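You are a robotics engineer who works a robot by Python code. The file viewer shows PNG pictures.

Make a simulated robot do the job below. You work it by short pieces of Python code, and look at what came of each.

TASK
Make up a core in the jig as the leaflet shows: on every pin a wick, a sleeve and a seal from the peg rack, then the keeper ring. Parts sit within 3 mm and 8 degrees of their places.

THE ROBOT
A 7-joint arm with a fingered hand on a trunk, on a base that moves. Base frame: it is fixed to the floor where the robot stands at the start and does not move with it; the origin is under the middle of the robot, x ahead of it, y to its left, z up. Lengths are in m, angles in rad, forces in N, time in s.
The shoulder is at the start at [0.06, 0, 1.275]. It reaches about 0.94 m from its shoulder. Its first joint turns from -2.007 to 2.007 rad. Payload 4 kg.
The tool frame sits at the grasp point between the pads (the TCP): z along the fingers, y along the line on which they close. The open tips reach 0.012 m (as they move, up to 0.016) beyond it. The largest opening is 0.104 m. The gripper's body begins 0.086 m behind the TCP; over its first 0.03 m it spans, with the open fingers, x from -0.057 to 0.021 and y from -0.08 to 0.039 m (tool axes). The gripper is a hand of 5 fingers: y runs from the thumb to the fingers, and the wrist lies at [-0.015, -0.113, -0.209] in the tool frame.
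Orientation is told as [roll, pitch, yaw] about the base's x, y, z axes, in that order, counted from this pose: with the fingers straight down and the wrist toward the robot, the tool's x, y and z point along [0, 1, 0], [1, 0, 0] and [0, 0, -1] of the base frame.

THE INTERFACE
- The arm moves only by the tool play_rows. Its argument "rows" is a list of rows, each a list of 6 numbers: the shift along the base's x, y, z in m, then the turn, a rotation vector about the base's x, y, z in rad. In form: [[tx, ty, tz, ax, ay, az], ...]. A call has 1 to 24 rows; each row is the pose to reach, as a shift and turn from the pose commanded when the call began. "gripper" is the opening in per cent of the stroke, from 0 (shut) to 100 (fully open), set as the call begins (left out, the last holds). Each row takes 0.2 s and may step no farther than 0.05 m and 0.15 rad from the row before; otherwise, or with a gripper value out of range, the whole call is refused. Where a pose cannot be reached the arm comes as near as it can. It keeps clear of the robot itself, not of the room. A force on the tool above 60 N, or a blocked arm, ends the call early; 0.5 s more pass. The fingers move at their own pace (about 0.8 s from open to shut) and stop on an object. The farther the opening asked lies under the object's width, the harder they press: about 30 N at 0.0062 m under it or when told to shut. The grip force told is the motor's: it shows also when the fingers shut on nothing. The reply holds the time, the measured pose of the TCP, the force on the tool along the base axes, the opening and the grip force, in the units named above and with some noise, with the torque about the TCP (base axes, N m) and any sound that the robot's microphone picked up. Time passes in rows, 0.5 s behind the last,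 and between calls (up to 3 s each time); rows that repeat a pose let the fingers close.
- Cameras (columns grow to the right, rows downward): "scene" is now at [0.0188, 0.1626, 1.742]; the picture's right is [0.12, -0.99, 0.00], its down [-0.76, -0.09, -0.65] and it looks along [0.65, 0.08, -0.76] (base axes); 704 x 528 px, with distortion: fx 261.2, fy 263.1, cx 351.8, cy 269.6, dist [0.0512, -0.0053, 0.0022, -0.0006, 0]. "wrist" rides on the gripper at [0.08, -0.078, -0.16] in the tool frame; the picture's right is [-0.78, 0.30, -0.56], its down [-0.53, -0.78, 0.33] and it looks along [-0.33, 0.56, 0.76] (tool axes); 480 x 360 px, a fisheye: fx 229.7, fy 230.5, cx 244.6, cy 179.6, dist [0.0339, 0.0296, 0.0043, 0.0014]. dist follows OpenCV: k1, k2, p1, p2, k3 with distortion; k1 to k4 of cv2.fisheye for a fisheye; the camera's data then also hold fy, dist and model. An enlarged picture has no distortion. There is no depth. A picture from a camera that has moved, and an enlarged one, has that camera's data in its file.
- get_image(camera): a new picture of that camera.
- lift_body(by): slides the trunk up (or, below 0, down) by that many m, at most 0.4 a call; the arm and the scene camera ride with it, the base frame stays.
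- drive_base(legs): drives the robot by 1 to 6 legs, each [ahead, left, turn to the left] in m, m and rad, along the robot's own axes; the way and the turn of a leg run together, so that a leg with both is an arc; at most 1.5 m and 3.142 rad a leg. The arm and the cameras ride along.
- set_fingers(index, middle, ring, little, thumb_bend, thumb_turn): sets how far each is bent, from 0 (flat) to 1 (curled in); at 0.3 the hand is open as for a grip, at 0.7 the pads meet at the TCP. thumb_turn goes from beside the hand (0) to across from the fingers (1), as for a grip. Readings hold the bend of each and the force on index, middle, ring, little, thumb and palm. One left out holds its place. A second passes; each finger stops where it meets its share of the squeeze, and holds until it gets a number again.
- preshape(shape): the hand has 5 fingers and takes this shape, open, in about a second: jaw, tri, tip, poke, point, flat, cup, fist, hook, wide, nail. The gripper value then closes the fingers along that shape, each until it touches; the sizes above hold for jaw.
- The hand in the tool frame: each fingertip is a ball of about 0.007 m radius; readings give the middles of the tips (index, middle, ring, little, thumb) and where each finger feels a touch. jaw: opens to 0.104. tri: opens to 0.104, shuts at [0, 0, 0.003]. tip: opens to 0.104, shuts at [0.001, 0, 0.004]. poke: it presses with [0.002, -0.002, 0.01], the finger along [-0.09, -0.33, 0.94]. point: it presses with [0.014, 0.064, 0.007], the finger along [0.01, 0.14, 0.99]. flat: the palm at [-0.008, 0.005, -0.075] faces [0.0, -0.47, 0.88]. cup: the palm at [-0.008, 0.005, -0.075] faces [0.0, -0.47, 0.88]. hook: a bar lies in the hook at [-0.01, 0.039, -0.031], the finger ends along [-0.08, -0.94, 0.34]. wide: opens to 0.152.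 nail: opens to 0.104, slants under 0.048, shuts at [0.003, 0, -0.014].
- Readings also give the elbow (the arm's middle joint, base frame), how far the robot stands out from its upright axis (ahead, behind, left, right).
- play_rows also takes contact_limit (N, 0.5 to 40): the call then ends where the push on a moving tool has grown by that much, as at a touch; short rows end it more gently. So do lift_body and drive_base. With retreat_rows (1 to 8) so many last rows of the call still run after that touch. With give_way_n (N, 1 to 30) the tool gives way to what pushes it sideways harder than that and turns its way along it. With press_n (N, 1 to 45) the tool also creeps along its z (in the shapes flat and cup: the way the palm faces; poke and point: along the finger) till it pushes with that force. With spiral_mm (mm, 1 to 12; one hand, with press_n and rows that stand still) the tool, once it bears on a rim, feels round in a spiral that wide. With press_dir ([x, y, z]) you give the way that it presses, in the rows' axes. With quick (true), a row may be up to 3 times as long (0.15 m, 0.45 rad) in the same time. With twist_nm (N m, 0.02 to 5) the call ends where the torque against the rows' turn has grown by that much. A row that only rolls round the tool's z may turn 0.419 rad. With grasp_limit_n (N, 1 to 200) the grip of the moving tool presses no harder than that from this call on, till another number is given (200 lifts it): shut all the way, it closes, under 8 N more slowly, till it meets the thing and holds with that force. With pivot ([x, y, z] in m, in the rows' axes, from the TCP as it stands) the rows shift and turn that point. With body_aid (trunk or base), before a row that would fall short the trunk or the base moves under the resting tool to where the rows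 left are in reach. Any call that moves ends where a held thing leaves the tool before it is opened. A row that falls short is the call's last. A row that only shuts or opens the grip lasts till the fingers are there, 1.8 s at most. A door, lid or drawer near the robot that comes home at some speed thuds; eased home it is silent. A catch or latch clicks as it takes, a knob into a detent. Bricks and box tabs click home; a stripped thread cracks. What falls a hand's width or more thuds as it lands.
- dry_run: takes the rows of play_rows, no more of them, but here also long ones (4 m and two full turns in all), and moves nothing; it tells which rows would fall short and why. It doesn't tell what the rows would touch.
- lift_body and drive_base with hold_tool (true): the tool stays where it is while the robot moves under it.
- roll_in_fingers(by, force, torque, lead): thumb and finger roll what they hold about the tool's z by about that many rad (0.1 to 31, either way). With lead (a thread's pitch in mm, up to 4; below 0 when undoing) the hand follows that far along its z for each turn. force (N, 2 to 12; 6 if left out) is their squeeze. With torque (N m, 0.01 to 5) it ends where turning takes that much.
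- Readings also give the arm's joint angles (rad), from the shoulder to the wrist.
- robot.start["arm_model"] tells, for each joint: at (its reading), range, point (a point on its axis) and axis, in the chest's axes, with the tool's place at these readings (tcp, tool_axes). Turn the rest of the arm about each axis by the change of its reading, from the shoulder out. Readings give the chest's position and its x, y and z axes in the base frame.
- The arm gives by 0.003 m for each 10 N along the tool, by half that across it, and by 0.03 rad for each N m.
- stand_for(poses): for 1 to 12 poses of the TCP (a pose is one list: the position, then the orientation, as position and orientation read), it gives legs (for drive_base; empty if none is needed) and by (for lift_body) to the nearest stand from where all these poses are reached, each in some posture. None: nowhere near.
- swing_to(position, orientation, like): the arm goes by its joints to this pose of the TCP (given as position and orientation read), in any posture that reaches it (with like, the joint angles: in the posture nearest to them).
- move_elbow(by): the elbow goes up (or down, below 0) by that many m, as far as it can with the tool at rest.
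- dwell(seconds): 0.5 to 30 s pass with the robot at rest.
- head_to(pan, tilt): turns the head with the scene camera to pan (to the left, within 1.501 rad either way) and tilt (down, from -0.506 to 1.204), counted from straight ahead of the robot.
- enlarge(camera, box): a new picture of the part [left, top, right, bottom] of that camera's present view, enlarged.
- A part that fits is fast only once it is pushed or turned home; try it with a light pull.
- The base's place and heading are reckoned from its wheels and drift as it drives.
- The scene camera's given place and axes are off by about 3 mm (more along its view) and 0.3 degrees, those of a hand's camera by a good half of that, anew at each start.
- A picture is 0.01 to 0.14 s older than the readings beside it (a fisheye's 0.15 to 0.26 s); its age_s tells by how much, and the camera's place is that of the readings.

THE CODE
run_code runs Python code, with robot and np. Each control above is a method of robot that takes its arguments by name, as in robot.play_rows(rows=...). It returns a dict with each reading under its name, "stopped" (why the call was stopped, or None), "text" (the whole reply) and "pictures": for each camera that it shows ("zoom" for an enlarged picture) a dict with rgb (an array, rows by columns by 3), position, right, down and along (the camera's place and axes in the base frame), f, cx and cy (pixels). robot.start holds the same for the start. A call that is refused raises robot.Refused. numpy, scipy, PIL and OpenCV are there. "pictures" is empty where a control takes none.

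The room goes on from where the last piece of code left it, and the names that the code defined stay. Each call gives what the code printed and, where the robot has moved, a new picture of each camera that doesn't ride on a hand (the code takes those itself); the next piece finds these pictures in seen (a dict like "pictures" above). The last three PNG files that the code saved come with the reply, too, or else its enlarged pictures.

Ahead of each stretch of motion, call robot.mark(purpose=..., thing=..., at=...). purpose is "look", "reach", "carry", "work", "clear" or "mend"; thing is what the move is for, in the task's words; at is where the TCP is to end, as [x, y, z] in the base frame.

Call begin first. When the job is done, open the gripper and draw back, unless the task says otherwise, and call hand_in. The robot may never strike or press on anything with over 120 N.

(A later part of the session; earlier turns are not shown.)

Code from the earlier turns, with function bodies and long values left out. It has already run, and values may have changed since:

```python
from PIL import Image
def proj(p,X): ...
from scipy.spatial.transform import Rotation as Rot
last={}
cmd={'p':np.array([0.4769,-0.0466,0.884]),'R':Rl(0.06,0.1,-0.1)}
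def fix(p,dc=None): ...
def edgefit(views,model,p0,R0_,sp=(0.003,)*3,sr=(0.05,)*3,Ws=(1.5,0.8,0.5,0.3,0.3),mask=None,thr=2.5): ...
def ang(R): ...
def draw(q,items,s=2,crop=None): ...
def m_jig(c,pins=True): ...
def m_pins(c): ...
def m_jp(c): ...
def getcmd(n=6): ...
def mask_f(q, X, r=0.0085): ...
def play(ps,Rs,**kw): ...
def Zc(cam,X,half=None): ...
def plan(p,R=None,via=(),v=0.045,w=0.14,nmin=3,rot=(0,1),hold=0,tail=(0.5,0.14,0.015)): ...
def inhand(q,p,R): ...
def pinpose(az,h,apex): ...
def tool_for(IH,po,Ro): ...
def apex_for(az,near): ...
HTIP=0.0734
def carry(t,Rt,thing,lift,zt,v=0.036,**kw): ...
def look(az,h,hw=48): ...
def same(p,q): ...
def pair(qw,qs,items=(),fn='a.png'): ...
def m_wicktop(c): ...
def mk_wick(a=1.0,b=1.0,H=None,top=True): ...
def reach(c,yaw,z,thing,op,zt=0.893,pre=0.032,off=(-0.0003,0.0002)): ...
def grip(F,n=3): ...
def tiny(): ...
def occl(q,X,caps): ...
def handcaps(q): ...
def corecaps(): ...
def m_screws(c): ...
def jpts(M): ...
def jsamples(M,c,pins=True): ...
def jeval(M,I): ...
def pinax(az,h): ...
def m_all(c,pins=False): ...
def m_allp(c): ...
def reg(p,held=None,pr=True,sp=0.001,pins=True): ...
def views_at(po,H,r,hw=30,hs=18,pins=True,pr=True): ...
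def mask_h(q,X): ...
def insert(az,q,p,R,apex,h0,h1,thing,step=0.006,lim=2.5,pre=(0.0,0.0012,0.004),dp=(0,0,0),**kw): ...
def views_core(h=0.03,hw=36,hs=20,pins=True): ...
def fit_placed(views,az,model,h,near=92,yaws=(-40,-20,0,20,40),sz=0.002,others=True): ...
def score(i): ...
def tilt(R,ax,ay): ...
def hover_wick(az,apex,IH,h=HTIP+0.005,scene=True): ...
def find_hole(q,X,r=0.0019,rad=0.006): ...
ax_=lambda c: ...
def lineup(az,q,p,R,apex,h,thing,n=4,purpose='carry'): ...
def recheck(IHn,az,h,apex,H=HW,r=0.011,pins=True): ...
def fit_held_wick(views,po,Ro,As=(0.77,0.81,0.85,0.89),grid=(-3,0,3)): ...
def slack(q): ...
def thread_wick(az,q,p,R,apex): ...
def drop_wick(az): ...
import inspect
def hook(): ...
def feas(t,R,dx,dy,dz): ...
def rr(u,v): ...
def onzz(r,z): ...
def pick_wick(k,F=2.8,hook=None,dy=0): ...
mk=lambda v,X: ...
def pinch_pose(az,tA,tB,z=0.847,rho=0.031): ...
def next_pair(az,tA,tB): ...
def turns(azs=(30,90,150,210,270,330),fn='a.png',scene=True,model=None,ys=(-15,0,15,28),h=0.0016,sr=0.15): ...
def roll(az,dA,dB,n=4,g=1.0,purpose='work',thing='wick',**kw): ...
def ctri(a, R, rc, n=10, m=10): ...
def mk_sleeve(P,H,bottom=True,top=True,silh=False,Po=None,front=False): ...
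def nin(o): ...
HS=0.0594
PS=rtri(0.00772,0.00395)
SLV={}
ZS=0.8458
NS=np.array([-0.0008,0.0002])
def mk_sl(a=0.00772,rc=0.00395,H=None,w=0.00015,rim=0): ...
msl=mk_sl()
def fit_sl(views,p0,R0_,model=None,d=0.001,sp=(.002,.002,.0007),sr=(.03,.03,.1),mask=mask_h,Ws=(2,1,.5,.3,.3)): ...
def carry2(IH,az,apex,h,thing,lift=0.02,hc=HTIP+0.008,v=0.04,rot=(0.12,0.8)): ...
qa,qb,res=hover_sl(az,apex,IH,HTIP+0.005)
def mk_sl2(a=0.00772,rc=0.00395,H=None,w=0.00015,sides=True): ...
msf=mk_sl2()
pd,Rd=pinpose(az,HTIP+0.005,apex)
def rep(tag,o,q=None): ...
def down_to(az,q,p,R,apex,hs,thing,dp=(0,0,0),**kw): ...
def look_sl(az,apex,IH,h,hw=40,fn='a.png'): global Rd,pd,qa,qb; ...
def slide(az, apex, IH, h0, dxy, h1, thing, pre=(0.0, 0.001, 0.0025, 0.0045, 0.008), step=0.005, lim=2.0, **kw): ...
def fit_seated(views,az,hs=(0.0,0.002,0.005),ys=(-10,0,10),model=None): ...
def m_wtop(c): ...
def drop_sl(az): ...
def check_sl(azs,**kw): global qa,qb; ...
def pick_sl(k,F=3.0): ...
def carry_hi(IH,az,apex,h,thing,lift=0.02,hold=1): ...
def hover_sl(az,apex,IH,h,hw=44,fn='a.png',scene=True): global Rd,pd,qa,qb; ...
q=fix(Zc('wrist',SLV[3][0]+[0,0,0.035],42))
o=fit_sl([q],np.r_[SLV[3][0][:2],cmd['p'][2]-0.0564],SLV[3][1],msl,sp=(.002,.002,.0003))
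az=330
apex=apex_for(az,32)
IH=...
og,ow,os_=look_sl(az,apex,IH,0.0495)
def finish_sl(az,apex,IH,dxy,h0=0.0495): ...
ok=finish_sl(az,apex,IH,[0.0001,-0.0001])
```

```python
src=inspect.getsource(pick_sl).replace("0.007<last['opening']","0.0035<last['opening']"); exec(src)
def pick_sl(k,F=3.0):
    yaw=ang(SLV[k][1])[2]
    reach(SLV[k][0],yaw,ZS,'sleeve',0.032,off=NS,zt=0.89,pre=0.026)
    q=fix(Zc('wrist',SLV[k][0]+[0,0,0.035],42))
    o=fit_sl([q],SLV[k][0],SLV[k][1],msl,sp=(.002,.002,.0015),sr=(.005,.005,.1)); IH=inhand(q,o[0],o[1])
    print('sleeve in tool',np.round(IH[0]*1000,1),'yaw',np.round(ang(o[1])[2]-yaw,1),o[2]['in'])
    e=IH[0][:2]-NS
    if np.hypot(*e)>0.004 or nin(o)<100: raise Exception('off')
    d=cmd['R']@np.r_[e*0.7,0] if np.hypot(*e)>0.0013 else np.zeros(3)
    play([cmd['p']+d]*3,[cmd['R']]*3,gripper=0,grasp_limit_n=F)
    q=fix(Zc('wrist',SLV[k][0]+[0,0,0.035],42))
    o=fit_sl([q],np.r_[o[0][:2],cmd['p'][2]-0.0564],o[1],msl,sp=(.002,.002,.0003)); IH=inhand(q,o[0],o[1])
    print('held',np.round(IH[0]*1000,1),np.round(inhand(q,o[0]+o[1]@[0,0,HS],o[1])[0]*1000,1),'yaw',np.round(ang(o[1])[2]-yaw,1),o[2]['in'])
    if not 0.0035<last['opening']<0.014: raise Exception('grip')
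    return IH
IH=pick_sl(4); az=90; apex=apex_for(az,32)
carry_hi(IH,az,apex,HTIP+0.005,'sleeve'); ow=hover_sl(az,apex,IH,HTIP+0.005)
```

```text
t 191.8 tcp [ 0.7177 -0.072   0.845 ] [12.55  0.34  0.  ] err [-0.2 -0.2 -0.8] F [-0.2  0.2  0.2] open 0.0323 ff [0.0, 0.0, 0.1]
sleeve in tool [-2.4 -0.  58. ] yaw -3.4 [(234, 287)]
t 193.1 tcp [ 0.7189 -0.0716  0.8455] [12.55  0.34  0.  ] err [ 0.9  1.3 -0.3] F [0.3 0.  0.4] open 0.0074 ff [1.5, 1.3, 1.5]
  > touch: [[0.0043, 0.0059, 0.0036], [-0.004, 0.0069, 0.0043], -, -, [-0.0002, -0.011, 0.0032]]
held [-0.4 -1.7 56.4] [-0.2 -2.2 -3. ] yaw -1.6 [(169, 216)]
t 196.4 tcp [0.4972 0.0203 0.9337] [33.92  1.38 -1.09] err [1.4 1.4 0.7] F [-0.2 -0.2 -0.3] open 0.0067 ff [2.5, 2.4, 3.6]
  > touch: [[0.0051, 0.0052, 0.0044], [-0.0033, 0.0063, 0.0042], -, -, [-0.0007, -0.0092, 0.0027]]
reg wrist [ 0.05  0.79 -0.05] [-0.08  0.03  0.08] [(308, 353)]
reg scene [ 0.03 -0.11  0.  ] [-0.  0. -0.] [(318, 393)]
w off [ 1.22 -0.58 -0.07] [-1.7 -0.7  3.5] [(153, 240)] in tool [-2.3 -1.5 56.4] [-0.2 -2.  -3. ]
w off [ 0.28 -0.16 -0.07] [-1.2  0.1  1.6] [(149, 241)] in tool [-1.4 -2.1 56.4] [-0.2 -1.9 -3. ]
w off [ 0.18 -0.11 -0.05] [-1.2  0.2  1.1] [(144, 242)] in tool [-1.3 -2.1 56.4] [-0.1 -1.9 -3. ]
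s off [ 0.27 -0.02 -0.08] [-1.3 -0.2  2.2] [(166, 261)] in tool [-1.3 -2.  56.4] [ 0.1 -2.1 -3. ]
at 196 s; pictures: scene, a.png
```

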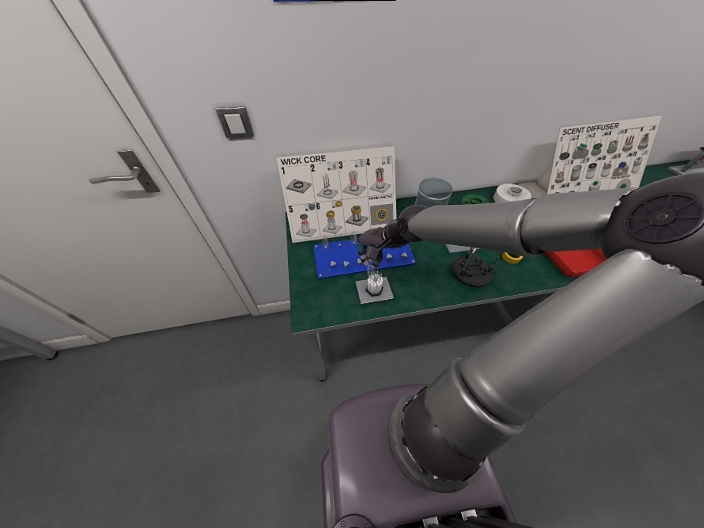

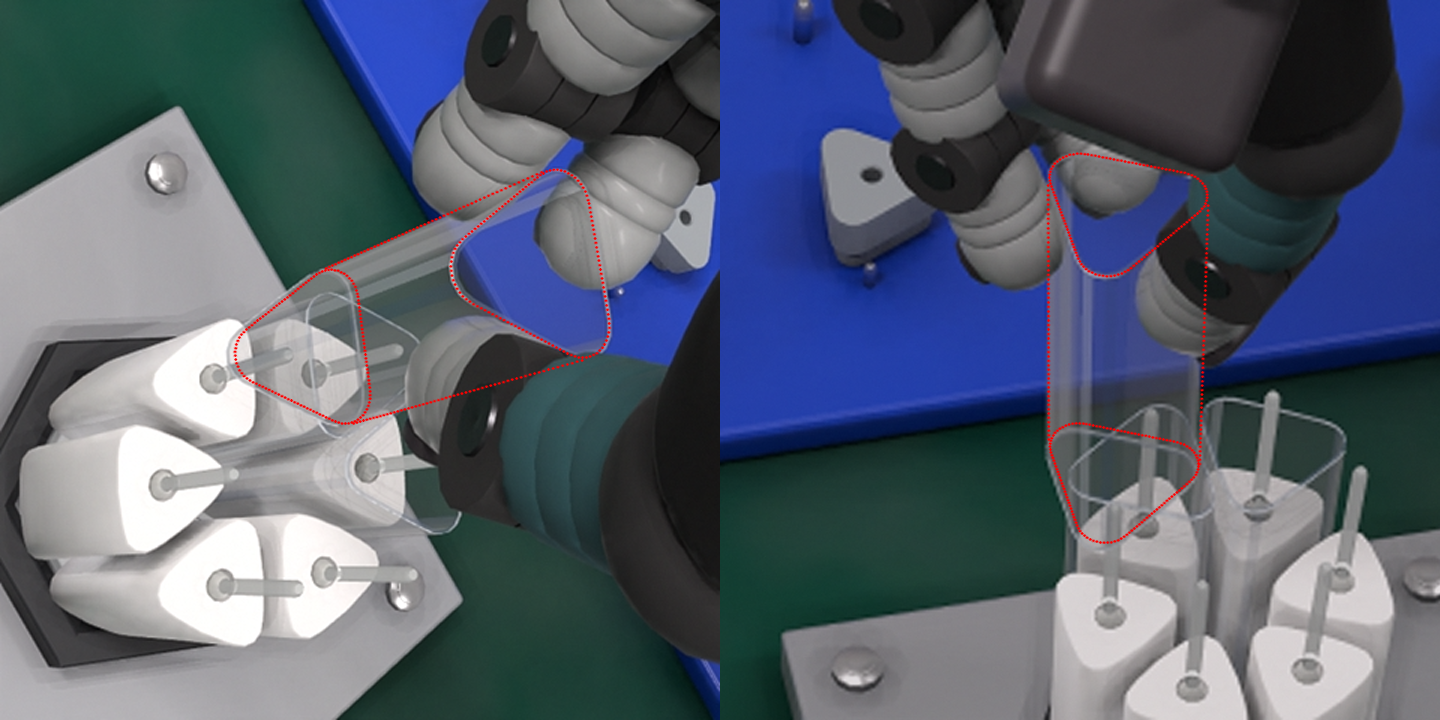

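```python
o=fit_sl([qb],ow[0],ow[1],msf,d=0.0005,sp=(.003,.003,.0002),sr=(.01,.01,.05),Ws=(1,.5,.3,.3))
ow=edgefit([qa],msf,o[0],o[1],sp=(.0005,.0005,.0002),sr=(.02,.02,.03),Ws=(.5,.3,.3),thr=1.2,mask=mask_h); rep('w',ow)
HSL=[0.074,0.067,0.0615,0.056,0.0515,0.0497,0.0495,0.0495]
r,IH=down_to(az,qa,ow[0],ow[1],apex,HSL,'sleeve',dp=[0.0001,0.0002,0],contact_limit=2)
og,ow,os_=look_sl(az,apex,IH,0.0495)
```

```text
w off [ 0.26 -0.19 -0.05] [-1.2  0.2  1.9] [(143, 242)] in tool [-1.4 -2.1 56.4] [-0.2 -1.9 -3. ]
t 198.3 tcp [0.4973 0.0181 0.9057] [31.86  0.69 -0.23] err [1.6 0.8 1.5] F [ 0.1 -0.6  0. ] open 0.006 ff [2.5, 2.4, 3.8]
  > touch: [[0.0053, 0.0049, 0.0036], [-0.0035, 0.0061, 0.0033], -, -, [0.0, -0.0099, 0.0028]]
reg wrist [ 0.45 -0.16  1.19] [-0.16  0.08 -0.07] [(295, 360)]
reg scene [ 0.04 -0.11  0.03] [-0.  0. -0.] [(273, 363)]
reg off [ 0.58 -0.71  1.21] [-0.1  0.  -0.2] 0 in tool [-1.4 -2.1 56.4] [-0.2 -1.9 -3. ]
w off [ 0.48 -0.19  1.2 ] [ 0.3  0.2 -0.4] [(181, 242)] in tool [-0.9 -1.9 56.4] [-0.1 -1.9 -3. ]
s off [-0.41  0.04  1.2 ] [-0.   0.   0.2] [(106, 256)] in tool [-0.2 -2.6 56.4] [ 0.9 -2.5 -3. ]
at 198 s; pictures: scene, a.png
```

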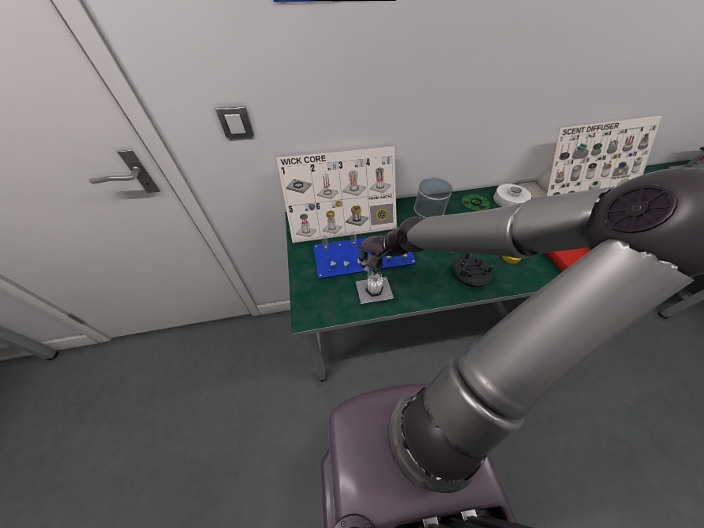

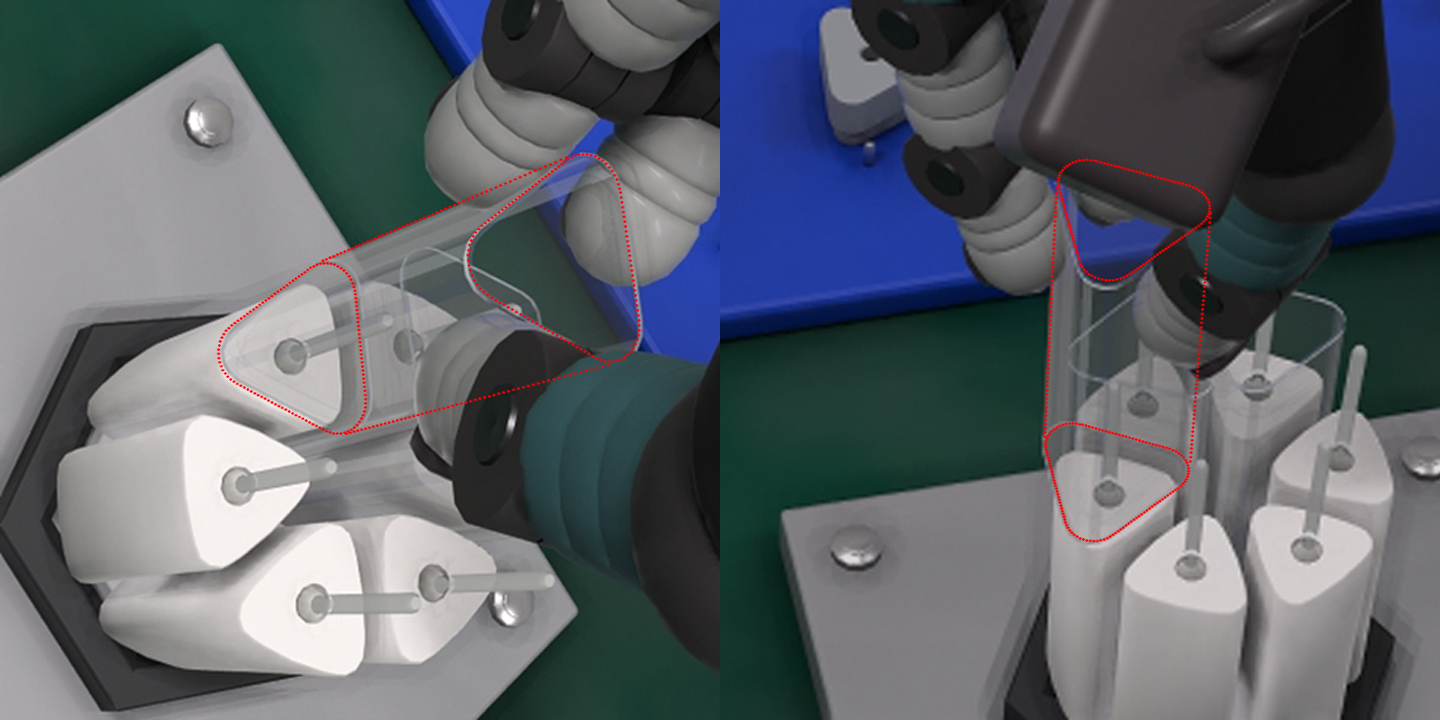

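```python
ok=finish_sl(az,apex,IH,[-0.0002,0.0001])
if ok: drop_sl(az); check_sl([30,330,90])
```

```text
t 200.2 tcp [0.4968 0.0166 0.886 ] [31.86  0.69 -0.23] err [ 1.4 -0.4  1.4] F [-0.1 -0.3 -0.2] open 0.0056 ff [2.9, 2.6, 4.1]
  > touch: [[0.0051, 0.0056, 0.0047], [-0.0037, 0.0058, 0.0051], -, -, [-0.0001, -0.0086, 0.0032]]
top moved 0.6 [(63, 73)] turned 0.8
t 202.2 tcp [0.4969 0.0162 0.889 ] [31.86  0.69 -0.29] err [ 1.5 -0.8 -0.6] F [-0.4 -0.7  0.2] open 0.0299 ff [0.0, 0.0, 0.1]
sleeve 30 foot [-0.3 -0.2  2.3] top [-0.5  0.1  2.3] turn [-0.2  0.3  3.4] [(101, 125), (60, 118)]
sleeve 330 foot [-0.1 -0.4  2.3] top [-0.3 -1.1  2.3] turn [ 0.5 -0.5 -8.8] [(12, 21), (12, 16)]
sleeve 90 foot [-0.6  0.1  3.1] top [-1.4 -0.1  3.1] turn [-0.2 -0.8  2.1] [(165, 233), (89, 237)]
pin 30 off [-0.03 -0.16 -0.6 ] turn [ 0.2 -0.   3.4] [(73, 87), (49, 79)]
Traceback (most recent call last):
  File "code140", line 2, in <module>
    if ok: drop_sl(az); check_sl([30,330,90])
                        ~~~~~~~~^^^^^^^^^^^^^
  File "code133", line 17, in check_sl
    for a in azs: fit_placed([qa,qb],a,m_wtop,0.0016,yaws=(-8,0,8),sz=0.001)
                  ~~~~~~~~~~^^^^^^^^^^^^^^^^^^^^^^^^^^^^^^^^^^^^^^^^^^^^^^^^
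  File "code72", line 12, in fit_placed
    out=[edgefit(views,model,pd,Rd@Rz(a),sp=(.0005,.0005,sz),sr=(.01,.01,.3),Ws=(2,1,.5,.3,.3),thr=1.5,mask=mk) for a in yaws]
         ~~~~~~~^^^^^^^^^^^^^^^^^^^^^^^^^^^^^^^^^^^^^^^^^^^^^^^^^^^^^^^^^^^^^^^^^^^^^^^^^^^^^^^^^^^^^^^^^^^^^^^
  File "code45", line 73, in edgefit
    ww=np.concatenate([d[5] for d in D]); c=max(0.08,W/4)
ValueError: need at least one array to concatenate
at 202 s; pictures: scene, c.png
```

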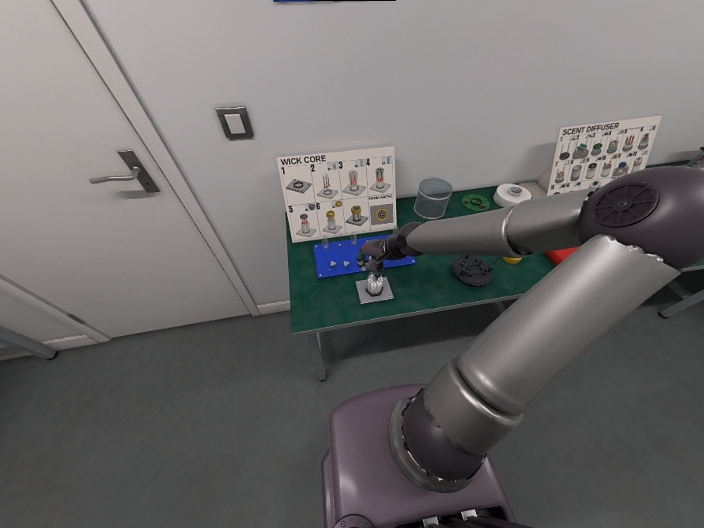

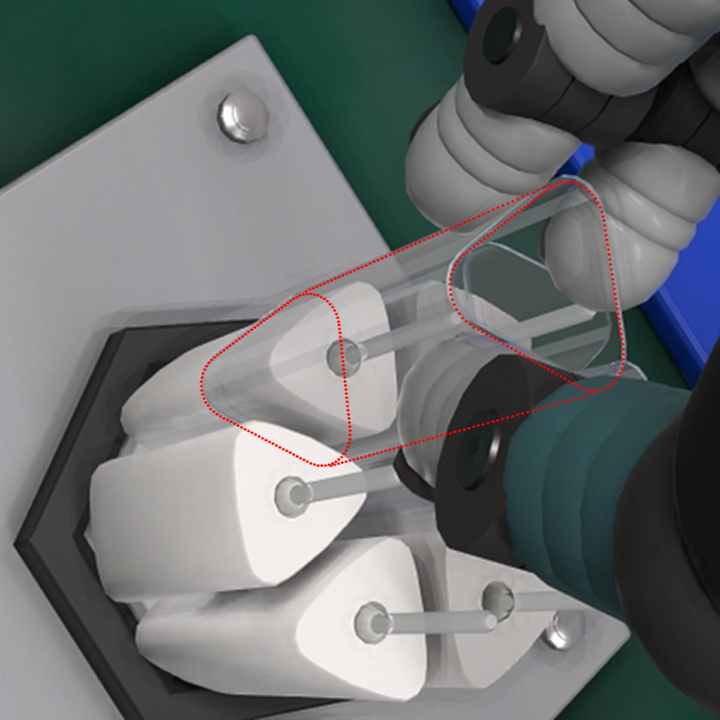

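```python
def check_sl(azs,**kw):
    global qa,qb
    qa,qb=views_core(h=0.038,hw=42,hs=19); it=[]
    for a in azs:
        try: it.append((msf,*fit_seated([qa,qb],a,**kw))); fit_placed([qa,qb],a,m_wtop,0.0016,yaws=(-8,0,8),sz=0.001)
        except ValueError: print(a,'hidden')
    pair(qa,qb,it); pair(qa,qb,[],'b.png')
check_sl([90],hs=(0.0015,))
```

```text
sleeve 90 foot [-0.1  0.   1.8] top [-0.1 -0.9  1.8] turn [ 0.7 -0.5  4.4] [(122, 232), (67, 235)]
pin 90 off [-0.07 -0.13 -0.78] turn [0.5 0.3 1.7] [(84, 102), (71, 105)]
at 202 s; pictures: a.png, b.png
```

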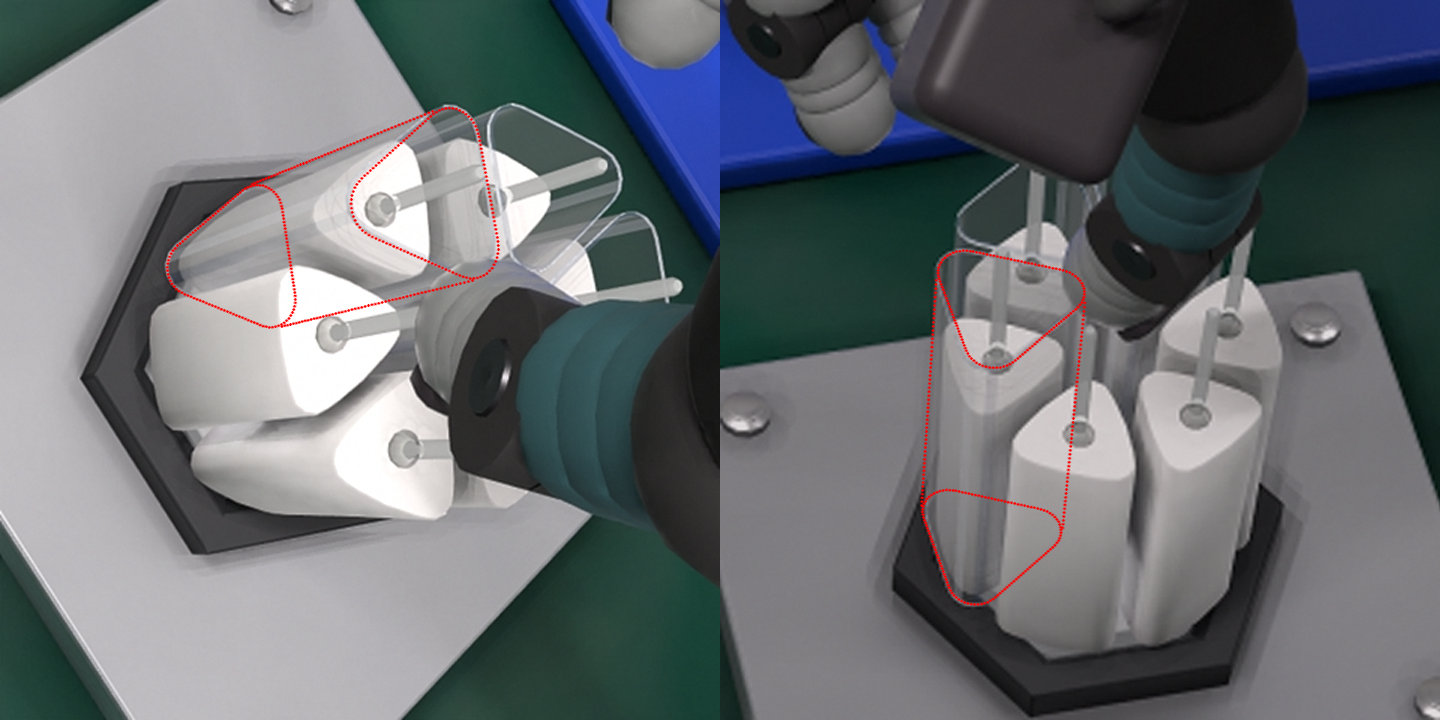

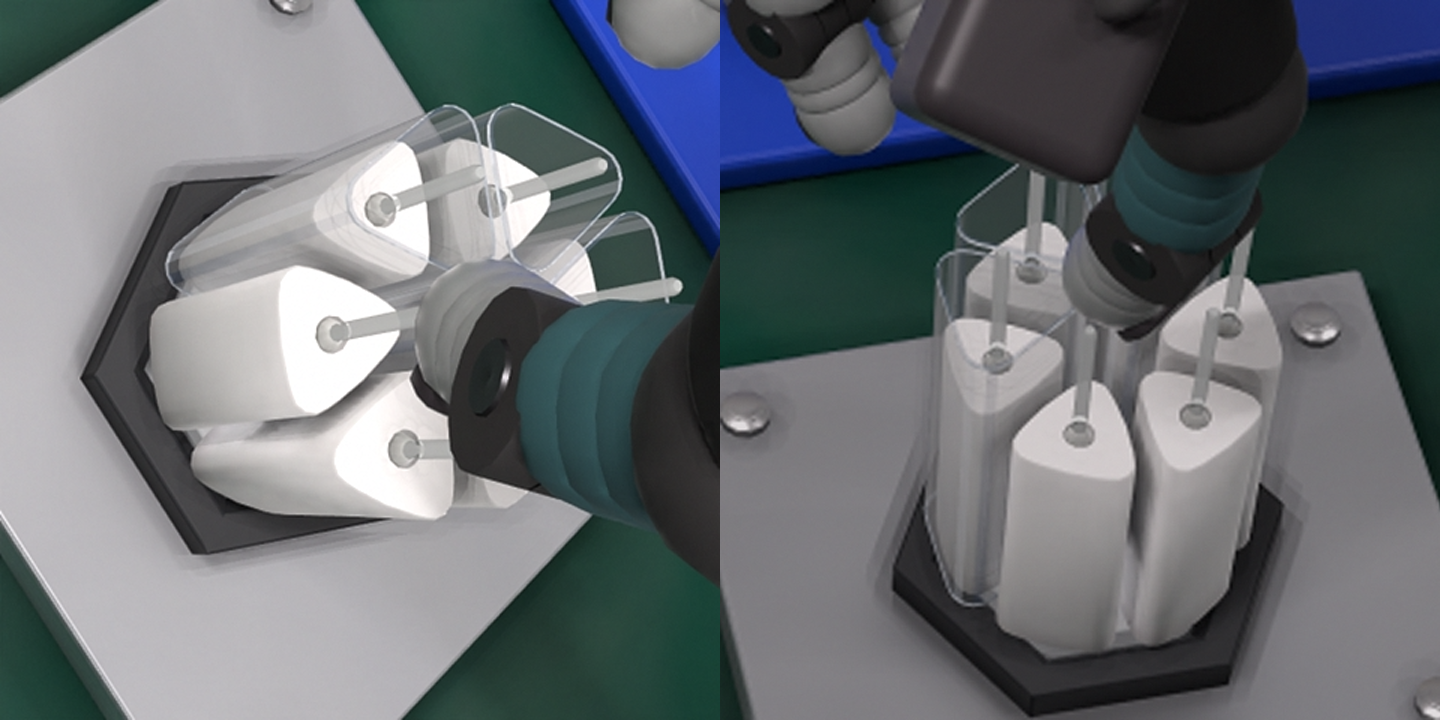

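```python
def hover_sl(az,apex,IH,h,hw=44,fn='a.png'):
    global pd,Rd,qa,qb
    po=cmd['p']+cmd['R']@IH[0]; qa,qb=views_at(po,HS,0.012,hw=hw,hs=20)
    po,Ro=qa['tcp']+qa['R']@IH[0],qa['R']@IH[1]; pd,Rd=pinpose(az,h,apex); top=po+Ro@[0,0,HS]; out=[]; outs=[]
    for dx in (-0.0024,-0.0008,0.0008,0.0024):
        for dy in (-0.0024,-0.0008,0.0008,0.0024):
            b=po+[dx,dy,0]; d=(top-b)/np.linalg.norm(top-b); R1=Rot.from_rotvec(np.cross(Ro[:,2],d)).as_matrix()@Ro
            out.append(edgefit([qa],msf,b,R1,sp=(.002,.002,.0002),sr=(.04,.04,.05),Ws=(1.2,.6,.3,.3),thr=1.2,mask=mask_h))
            outs.append(edgefit([qb],msf,b,R1,sp=(.002,.002,.0002),sr=(.04,.04,.05),Ws=(1.2,.6,.3,.3),thr=1.2,mask=mask_h))
    out.sort(key=lambda o:-nin(o)); outs.sort(key=lambda o:-nin(o)); os_=outs[0]
    for o in out[:3]: rep('w',o)
    for o in outs[:2]: rep('s',o)
    ow=max(out,key=lambda o:nin(o)-15000*np.linalg.norm((o[0]-os_[0])[:2])); rep('use',ow)
    pair(qa,qb,[(msf,ow[0],ow[1])],fn); return ow,os_
IH=pick_sl(5); az=270; apex=apex_for(az,92)
carry_hi(IH,az,apex,HTIP+0.005,'sleeve'); ow,os_=hover_sl(az,apex,IH,HTIP+0.005)
qa_,qb_=qa,qb; turns((150,210,270),fn='b.png',ys=(-10,0,10)); qa,qb=qa_,qb_
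```

```text
t 204.9 tcp [ 0.7209 -0.1261  0.8479] [-10.43   0.23  -0.11] err [ 0.3 -0.4  2.1] F [-0.3  0.3  0.3] open 0.0313 ff [0.0, 0.1, 0.0]
sleeve in tool [-0.9 -0.6 59.9] yaw -1.7 [(250, 304)]
t 206.6 tcp [ 0.7209 -0.1259  0.8478] [-10.43   0.23  -0.11] err [ 0.3 -0.3  2. ] F [ 0.  -0.1  0. ] open 0.0061 ff [1.9, 2.8, 4.3]
  > touch: [[0.0049, 0.0092, 0.0039], [-0.0046, 0.0086, 0.0057], -, -, [0.0006, -0.0068, 0.0042]]
held [-0.5  0.3 56.5] [ 0.1  0.8 -2.9] yaw 0.2 [(179, 217)]
t 210.3 tcp [ 0.4975 -0.0223  0.9329] [92.13 -1.89  0.86] err [ 1.8 -0.9 -0.3] F [0.6 0.2 0.5] open 0.0067 ff [2.3, 2.8, 3.9]
  > touch: [[0.0041, 0.0088, 0.0037], [-0.0032, 0.0087, 0.0045], -, -, [0.0015, -0.0073, 0.0035]]
reg wrist [-0.39 -1.25 -0.56] [-0.02  0.05 -0.08] [(272, 339)]
reg scene [ 0.02 -0.17  0.04] [-0.  0.  0.] [(340, 426)]
w off [-0.76 -2.02 -0.56] [-0.9  0.  -0.7] [(152, 237)] in tool [-0.1 -0.5 56.5] [ 0.6  1.  -2.9]
w off [-0.74 -2.02 -0.57] [-0.9  0.  -0.6] [(152, 237)] in tool [-0.1 -0.5 56.5] [ 0.6  1.  -2.8]
w off [-1.48 -3.12 -0.59] [-2.2  0.7 -0.7] [(146, 242)] in tool [ 0.7 -1.6 56.5] [ 0.6  1.2 -2.8]
s off [-1.68 -2.1  -0.55] [-1.9  0.8 -0.2] [(190, 309)] in tool [ 0.8 -0.5 56.5] [ 0.7  1.9 -2.8]
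s off [-1.66 -2.05 -0.55] [-1.8  0.7 -0.5] [(190, 309)] in tool [ 0.8 -0.5 56.5] [ 0.7  1.9 -2.8]
use off [-0.76 -2.02 -0.56] [-0.9  0.  -0.7] [(152, 237)] in tool [-0.1 -0.5 56.5] [ 0.6  1.  -2.9]
pin 150 turn [0.2 0.1 3.4] off [ 0.2 -0.4 -0.3] [(143, 214), (207, 266)] [3, 4, 4]
pin 210 turn [ 0.  -0.1  2.5] off [ 0.4  0.  -0.1] [(198, 267), (150, 235)] [2, 2, 3]
pin 270 turn [0.1 0.6 3.6] off [ 0.3 -0.3 -0.4] [(219, 283), (145, 199)] [4, 4, 4]
at 210 s; pictures: scene, a.png, b.png
```

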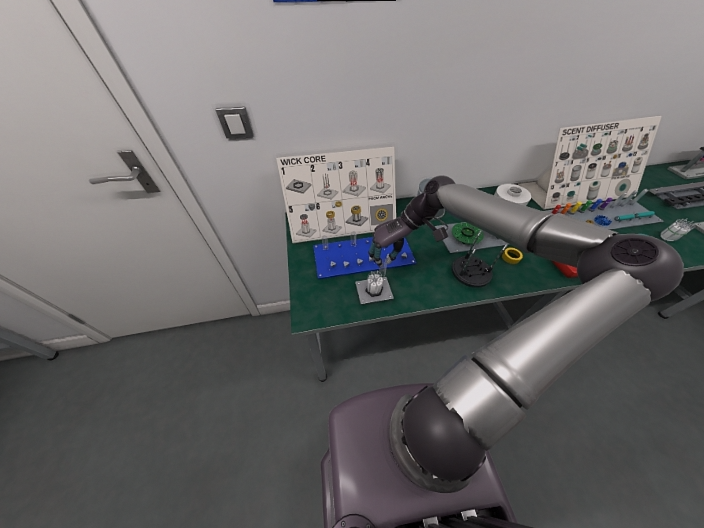

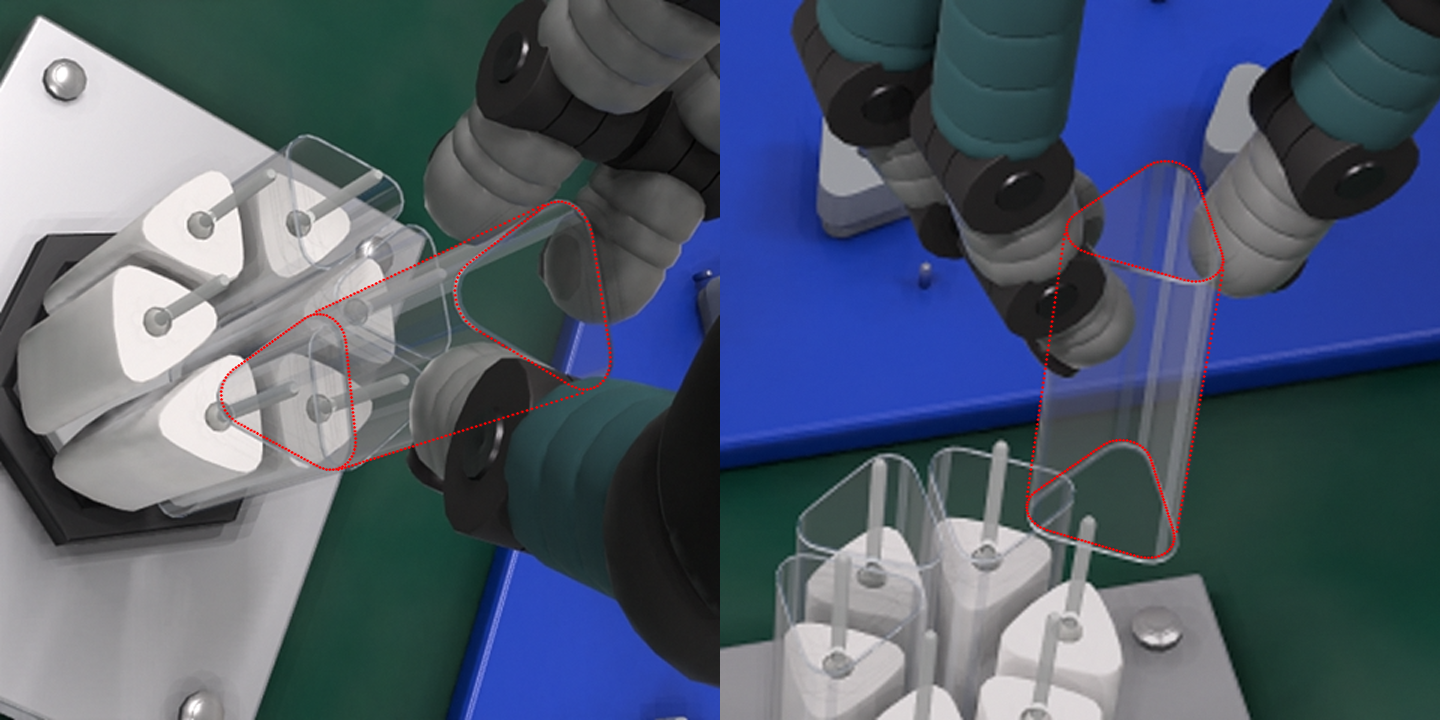

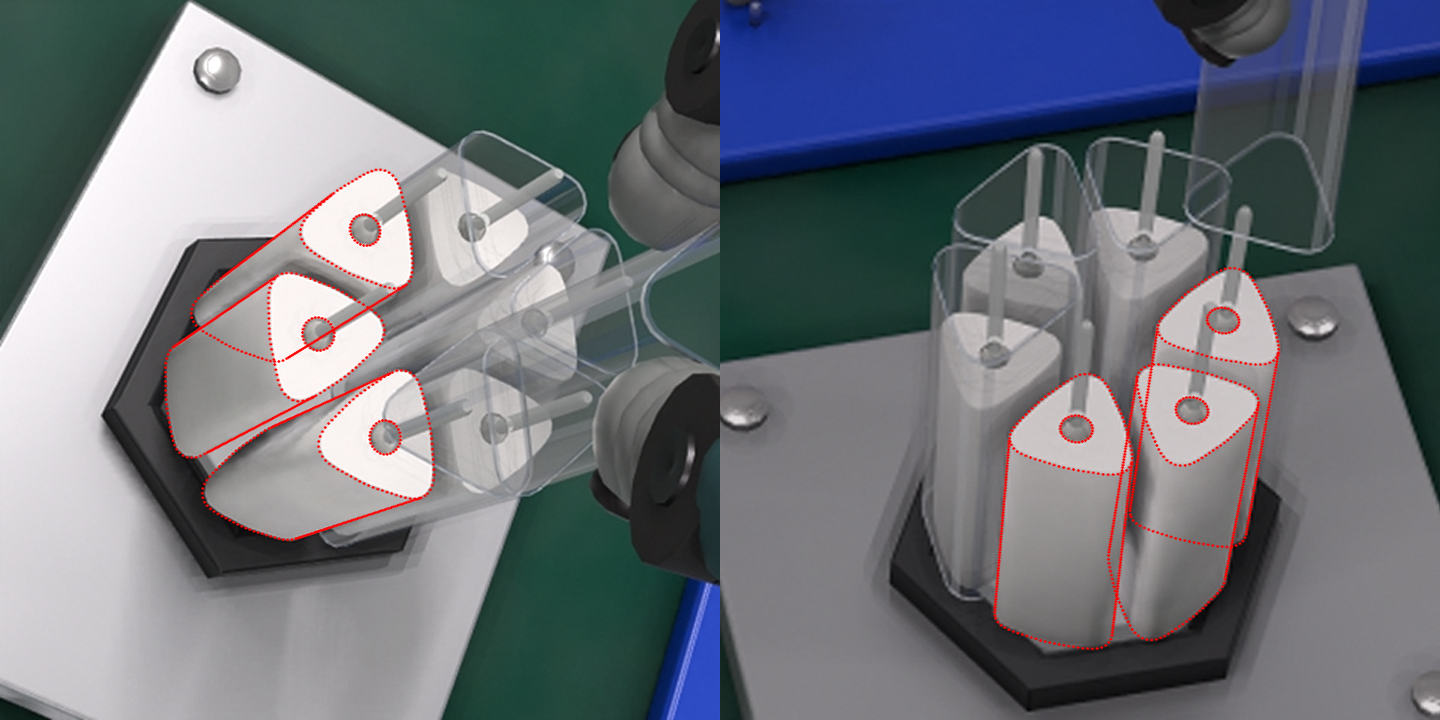

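```python
def joint_sl(os_,dzs=(0.0005,-0.0005,-0.0015,-0.0025),fn='a.png'):
    out=[]; d=os_[0]-qb['position']; d/=-d[2]
    for dz in dzs:
        out.append(edgefit([qa,qb],msf,os_[0]-d*dz,os_[1],sp=(.002,.002,.002),sr=(.04,.04,.05),Ws=(1,.5,.3,.3),thr=1.2,mask=mask_h)); rep('j',out[-1])
    o=max(out,key=nin); pair(qa,qb,[(msf,o[0],o[1])],fn); return o
oj=joint_sl(os_); pair(qa,qb,[],'b.png')
```

```text
j off [-1.02 -2.37 -1.47] [-1.9  0.7 -1.1] [(125, 237), (187, 306)] in tool [ 0.2 -0.9 57.4] [ 0.1  1.6 -1.9]
j off [-0.98 -2.5  -2.  ] [-2.1  0.7 -0.3] [(151, 237), (109, 305)] in tool [ 0.1 -1.  57.9] [ 0.1  1.6 -1.4]
j off [-0.98 -2.5  -2.01] [-2.1  0.7 -0.3] [(152, 237), (110, 305)] in tool [ 0.1 -1.  58. ] [ 0.   1.6 -1.4]
j off [-0.72 -2.54 -2.32] [-1.6  1.3 -2.7] [(107, 236), (153, 303)] in tool [-0.1 -1.1 58.3] [-0.8  1.  -1.1]
at 210 s; pictures: a.png, b.png
```

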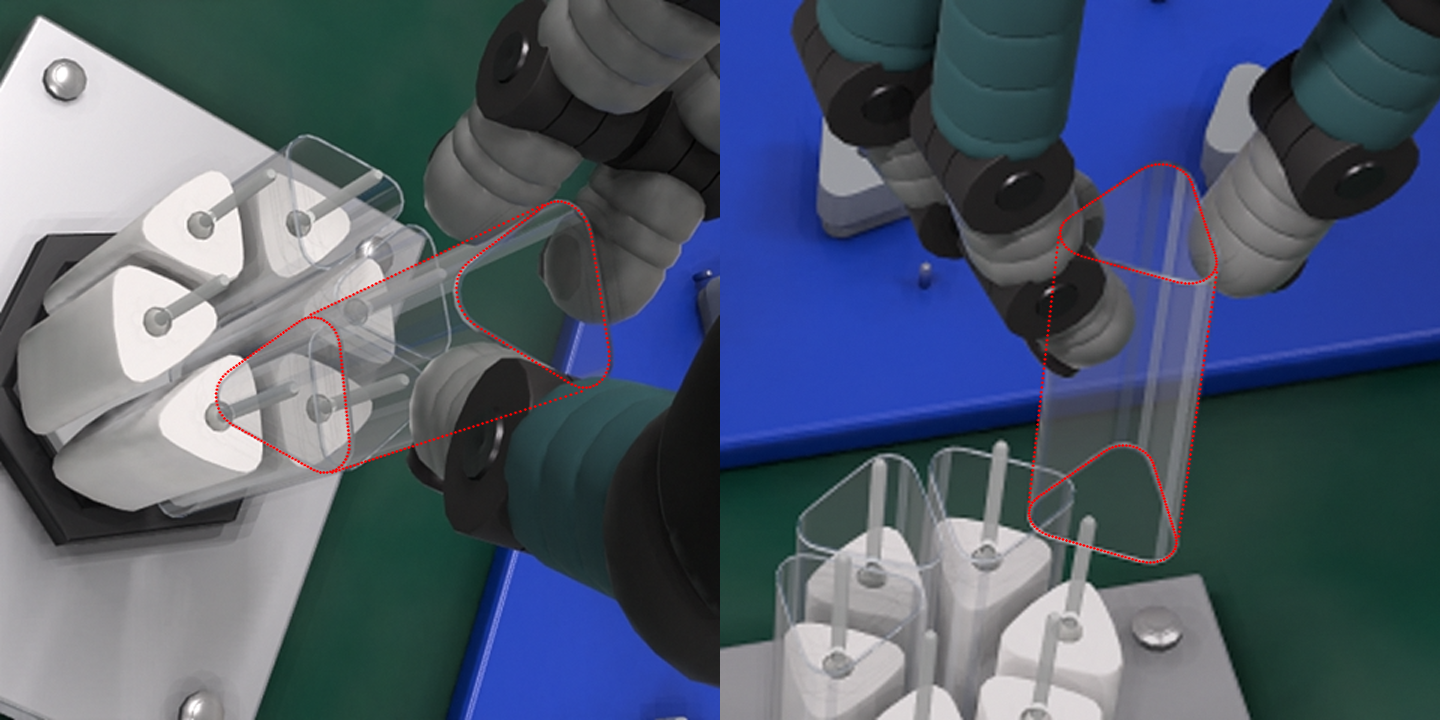

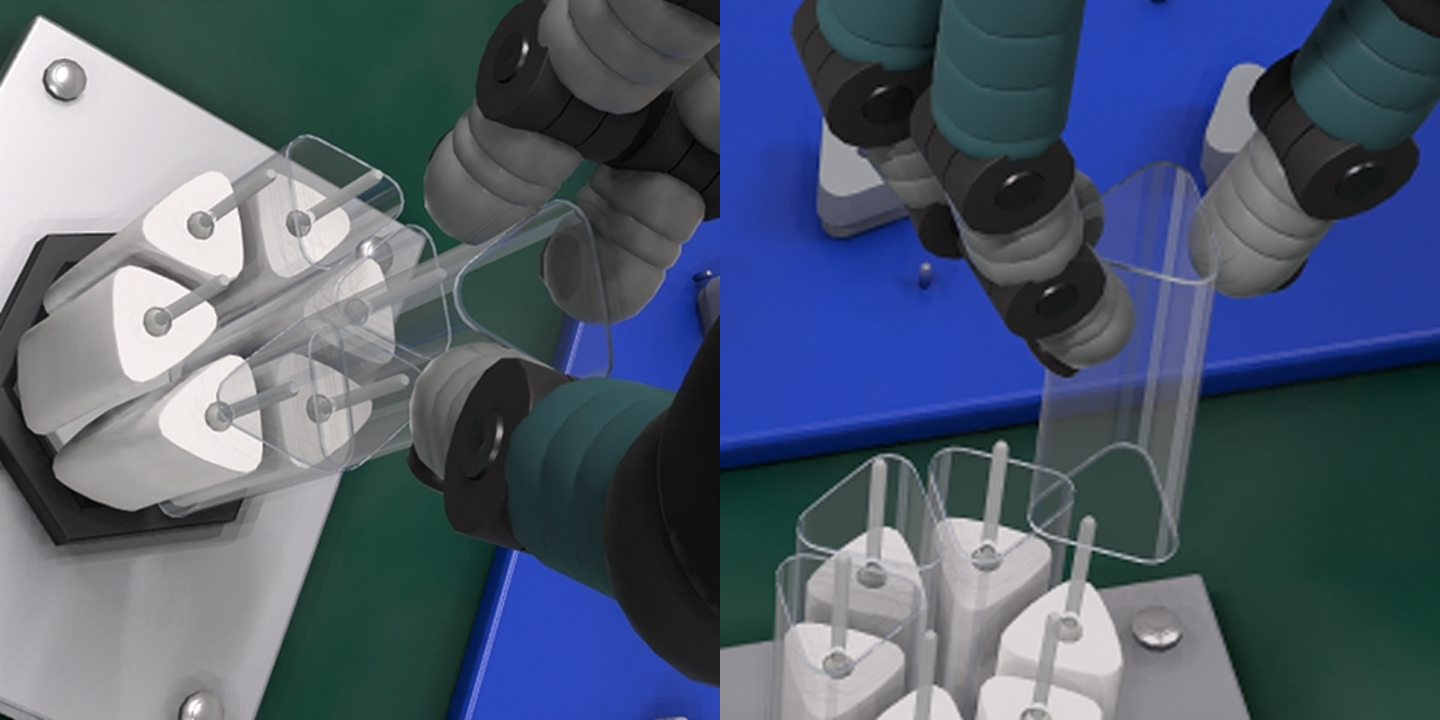

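```python
def along(q,p,dz): d=p-q['position']; return p+d/d[2]*dz
b=along(qa,ow[0],-0.0012); tp=along(qa,ow[0]+ow[1]@[0,0,HS],-0.0012); d=(tp-b)/np.linalg.norm(tp-b); R1=Rot.from_rotvec(np.cross(ow[1][:,2],d)).as_matrix()@ow[1]
rep('use',(b,R1,{'in':0}))
r,IH=down_to(az,qa,b,R1,apex+1.5,HSL,'sleeve',dp=[0.0002,0.0002,0],contact_limit=2)
og,ow,os_=look_sl(az,apex,IH,0.0495); pair(qa,qb,[],'b.png')
```

```text
use off [-0.32 -1.53 -1.76] [-1.1  0.2 -0.7] 0 in tool [-0.5 -0.  57.7] [-0.1  1.6 -1.6]
t 212.2 tcp [ 0.4969 -0.02    0.9067] [94.14 -2.86  0.29] err [0.8 0.1 0.7] F [ 0.8  0.2 -0.7] open 0.0054 ff [2.8, 3.0, 4.0]
  > touch: [[0.0046, 0.0095, 0.0037], [-0.0045, 0.0076, 0.0043], -, -, [0.0008, -0.0073, 0.0039]]
reg wrist [-0.28  0.1   0.76] [-0.08 -0.09 -0.04] [(231, 287)]
reg scene [-0.01 -0.13  0.03] [-0.  0.  0.] [(300, 395)]
reg off [0.16 1.6  1.33] [-0.1 -0.2  1.5] 0 in tool [-0.5 -0.  57.7] [-0.1  1.6 -1.6]
w off [0.33 2.47 1.28] [ 1.3 -0.3  1.6] [(173, 241)] in tool [-0.8  0.8 57.8] [-0.1  1.1 -1.6]
s off [0.56 1.83 1.33] [-0.  -0.2  1.4] [(71, 308)] in tool [-1.   0.2 57.7] [-0.5  1.8 -1.6]
at 212 s; pictures: scene, a.png, b.png
```

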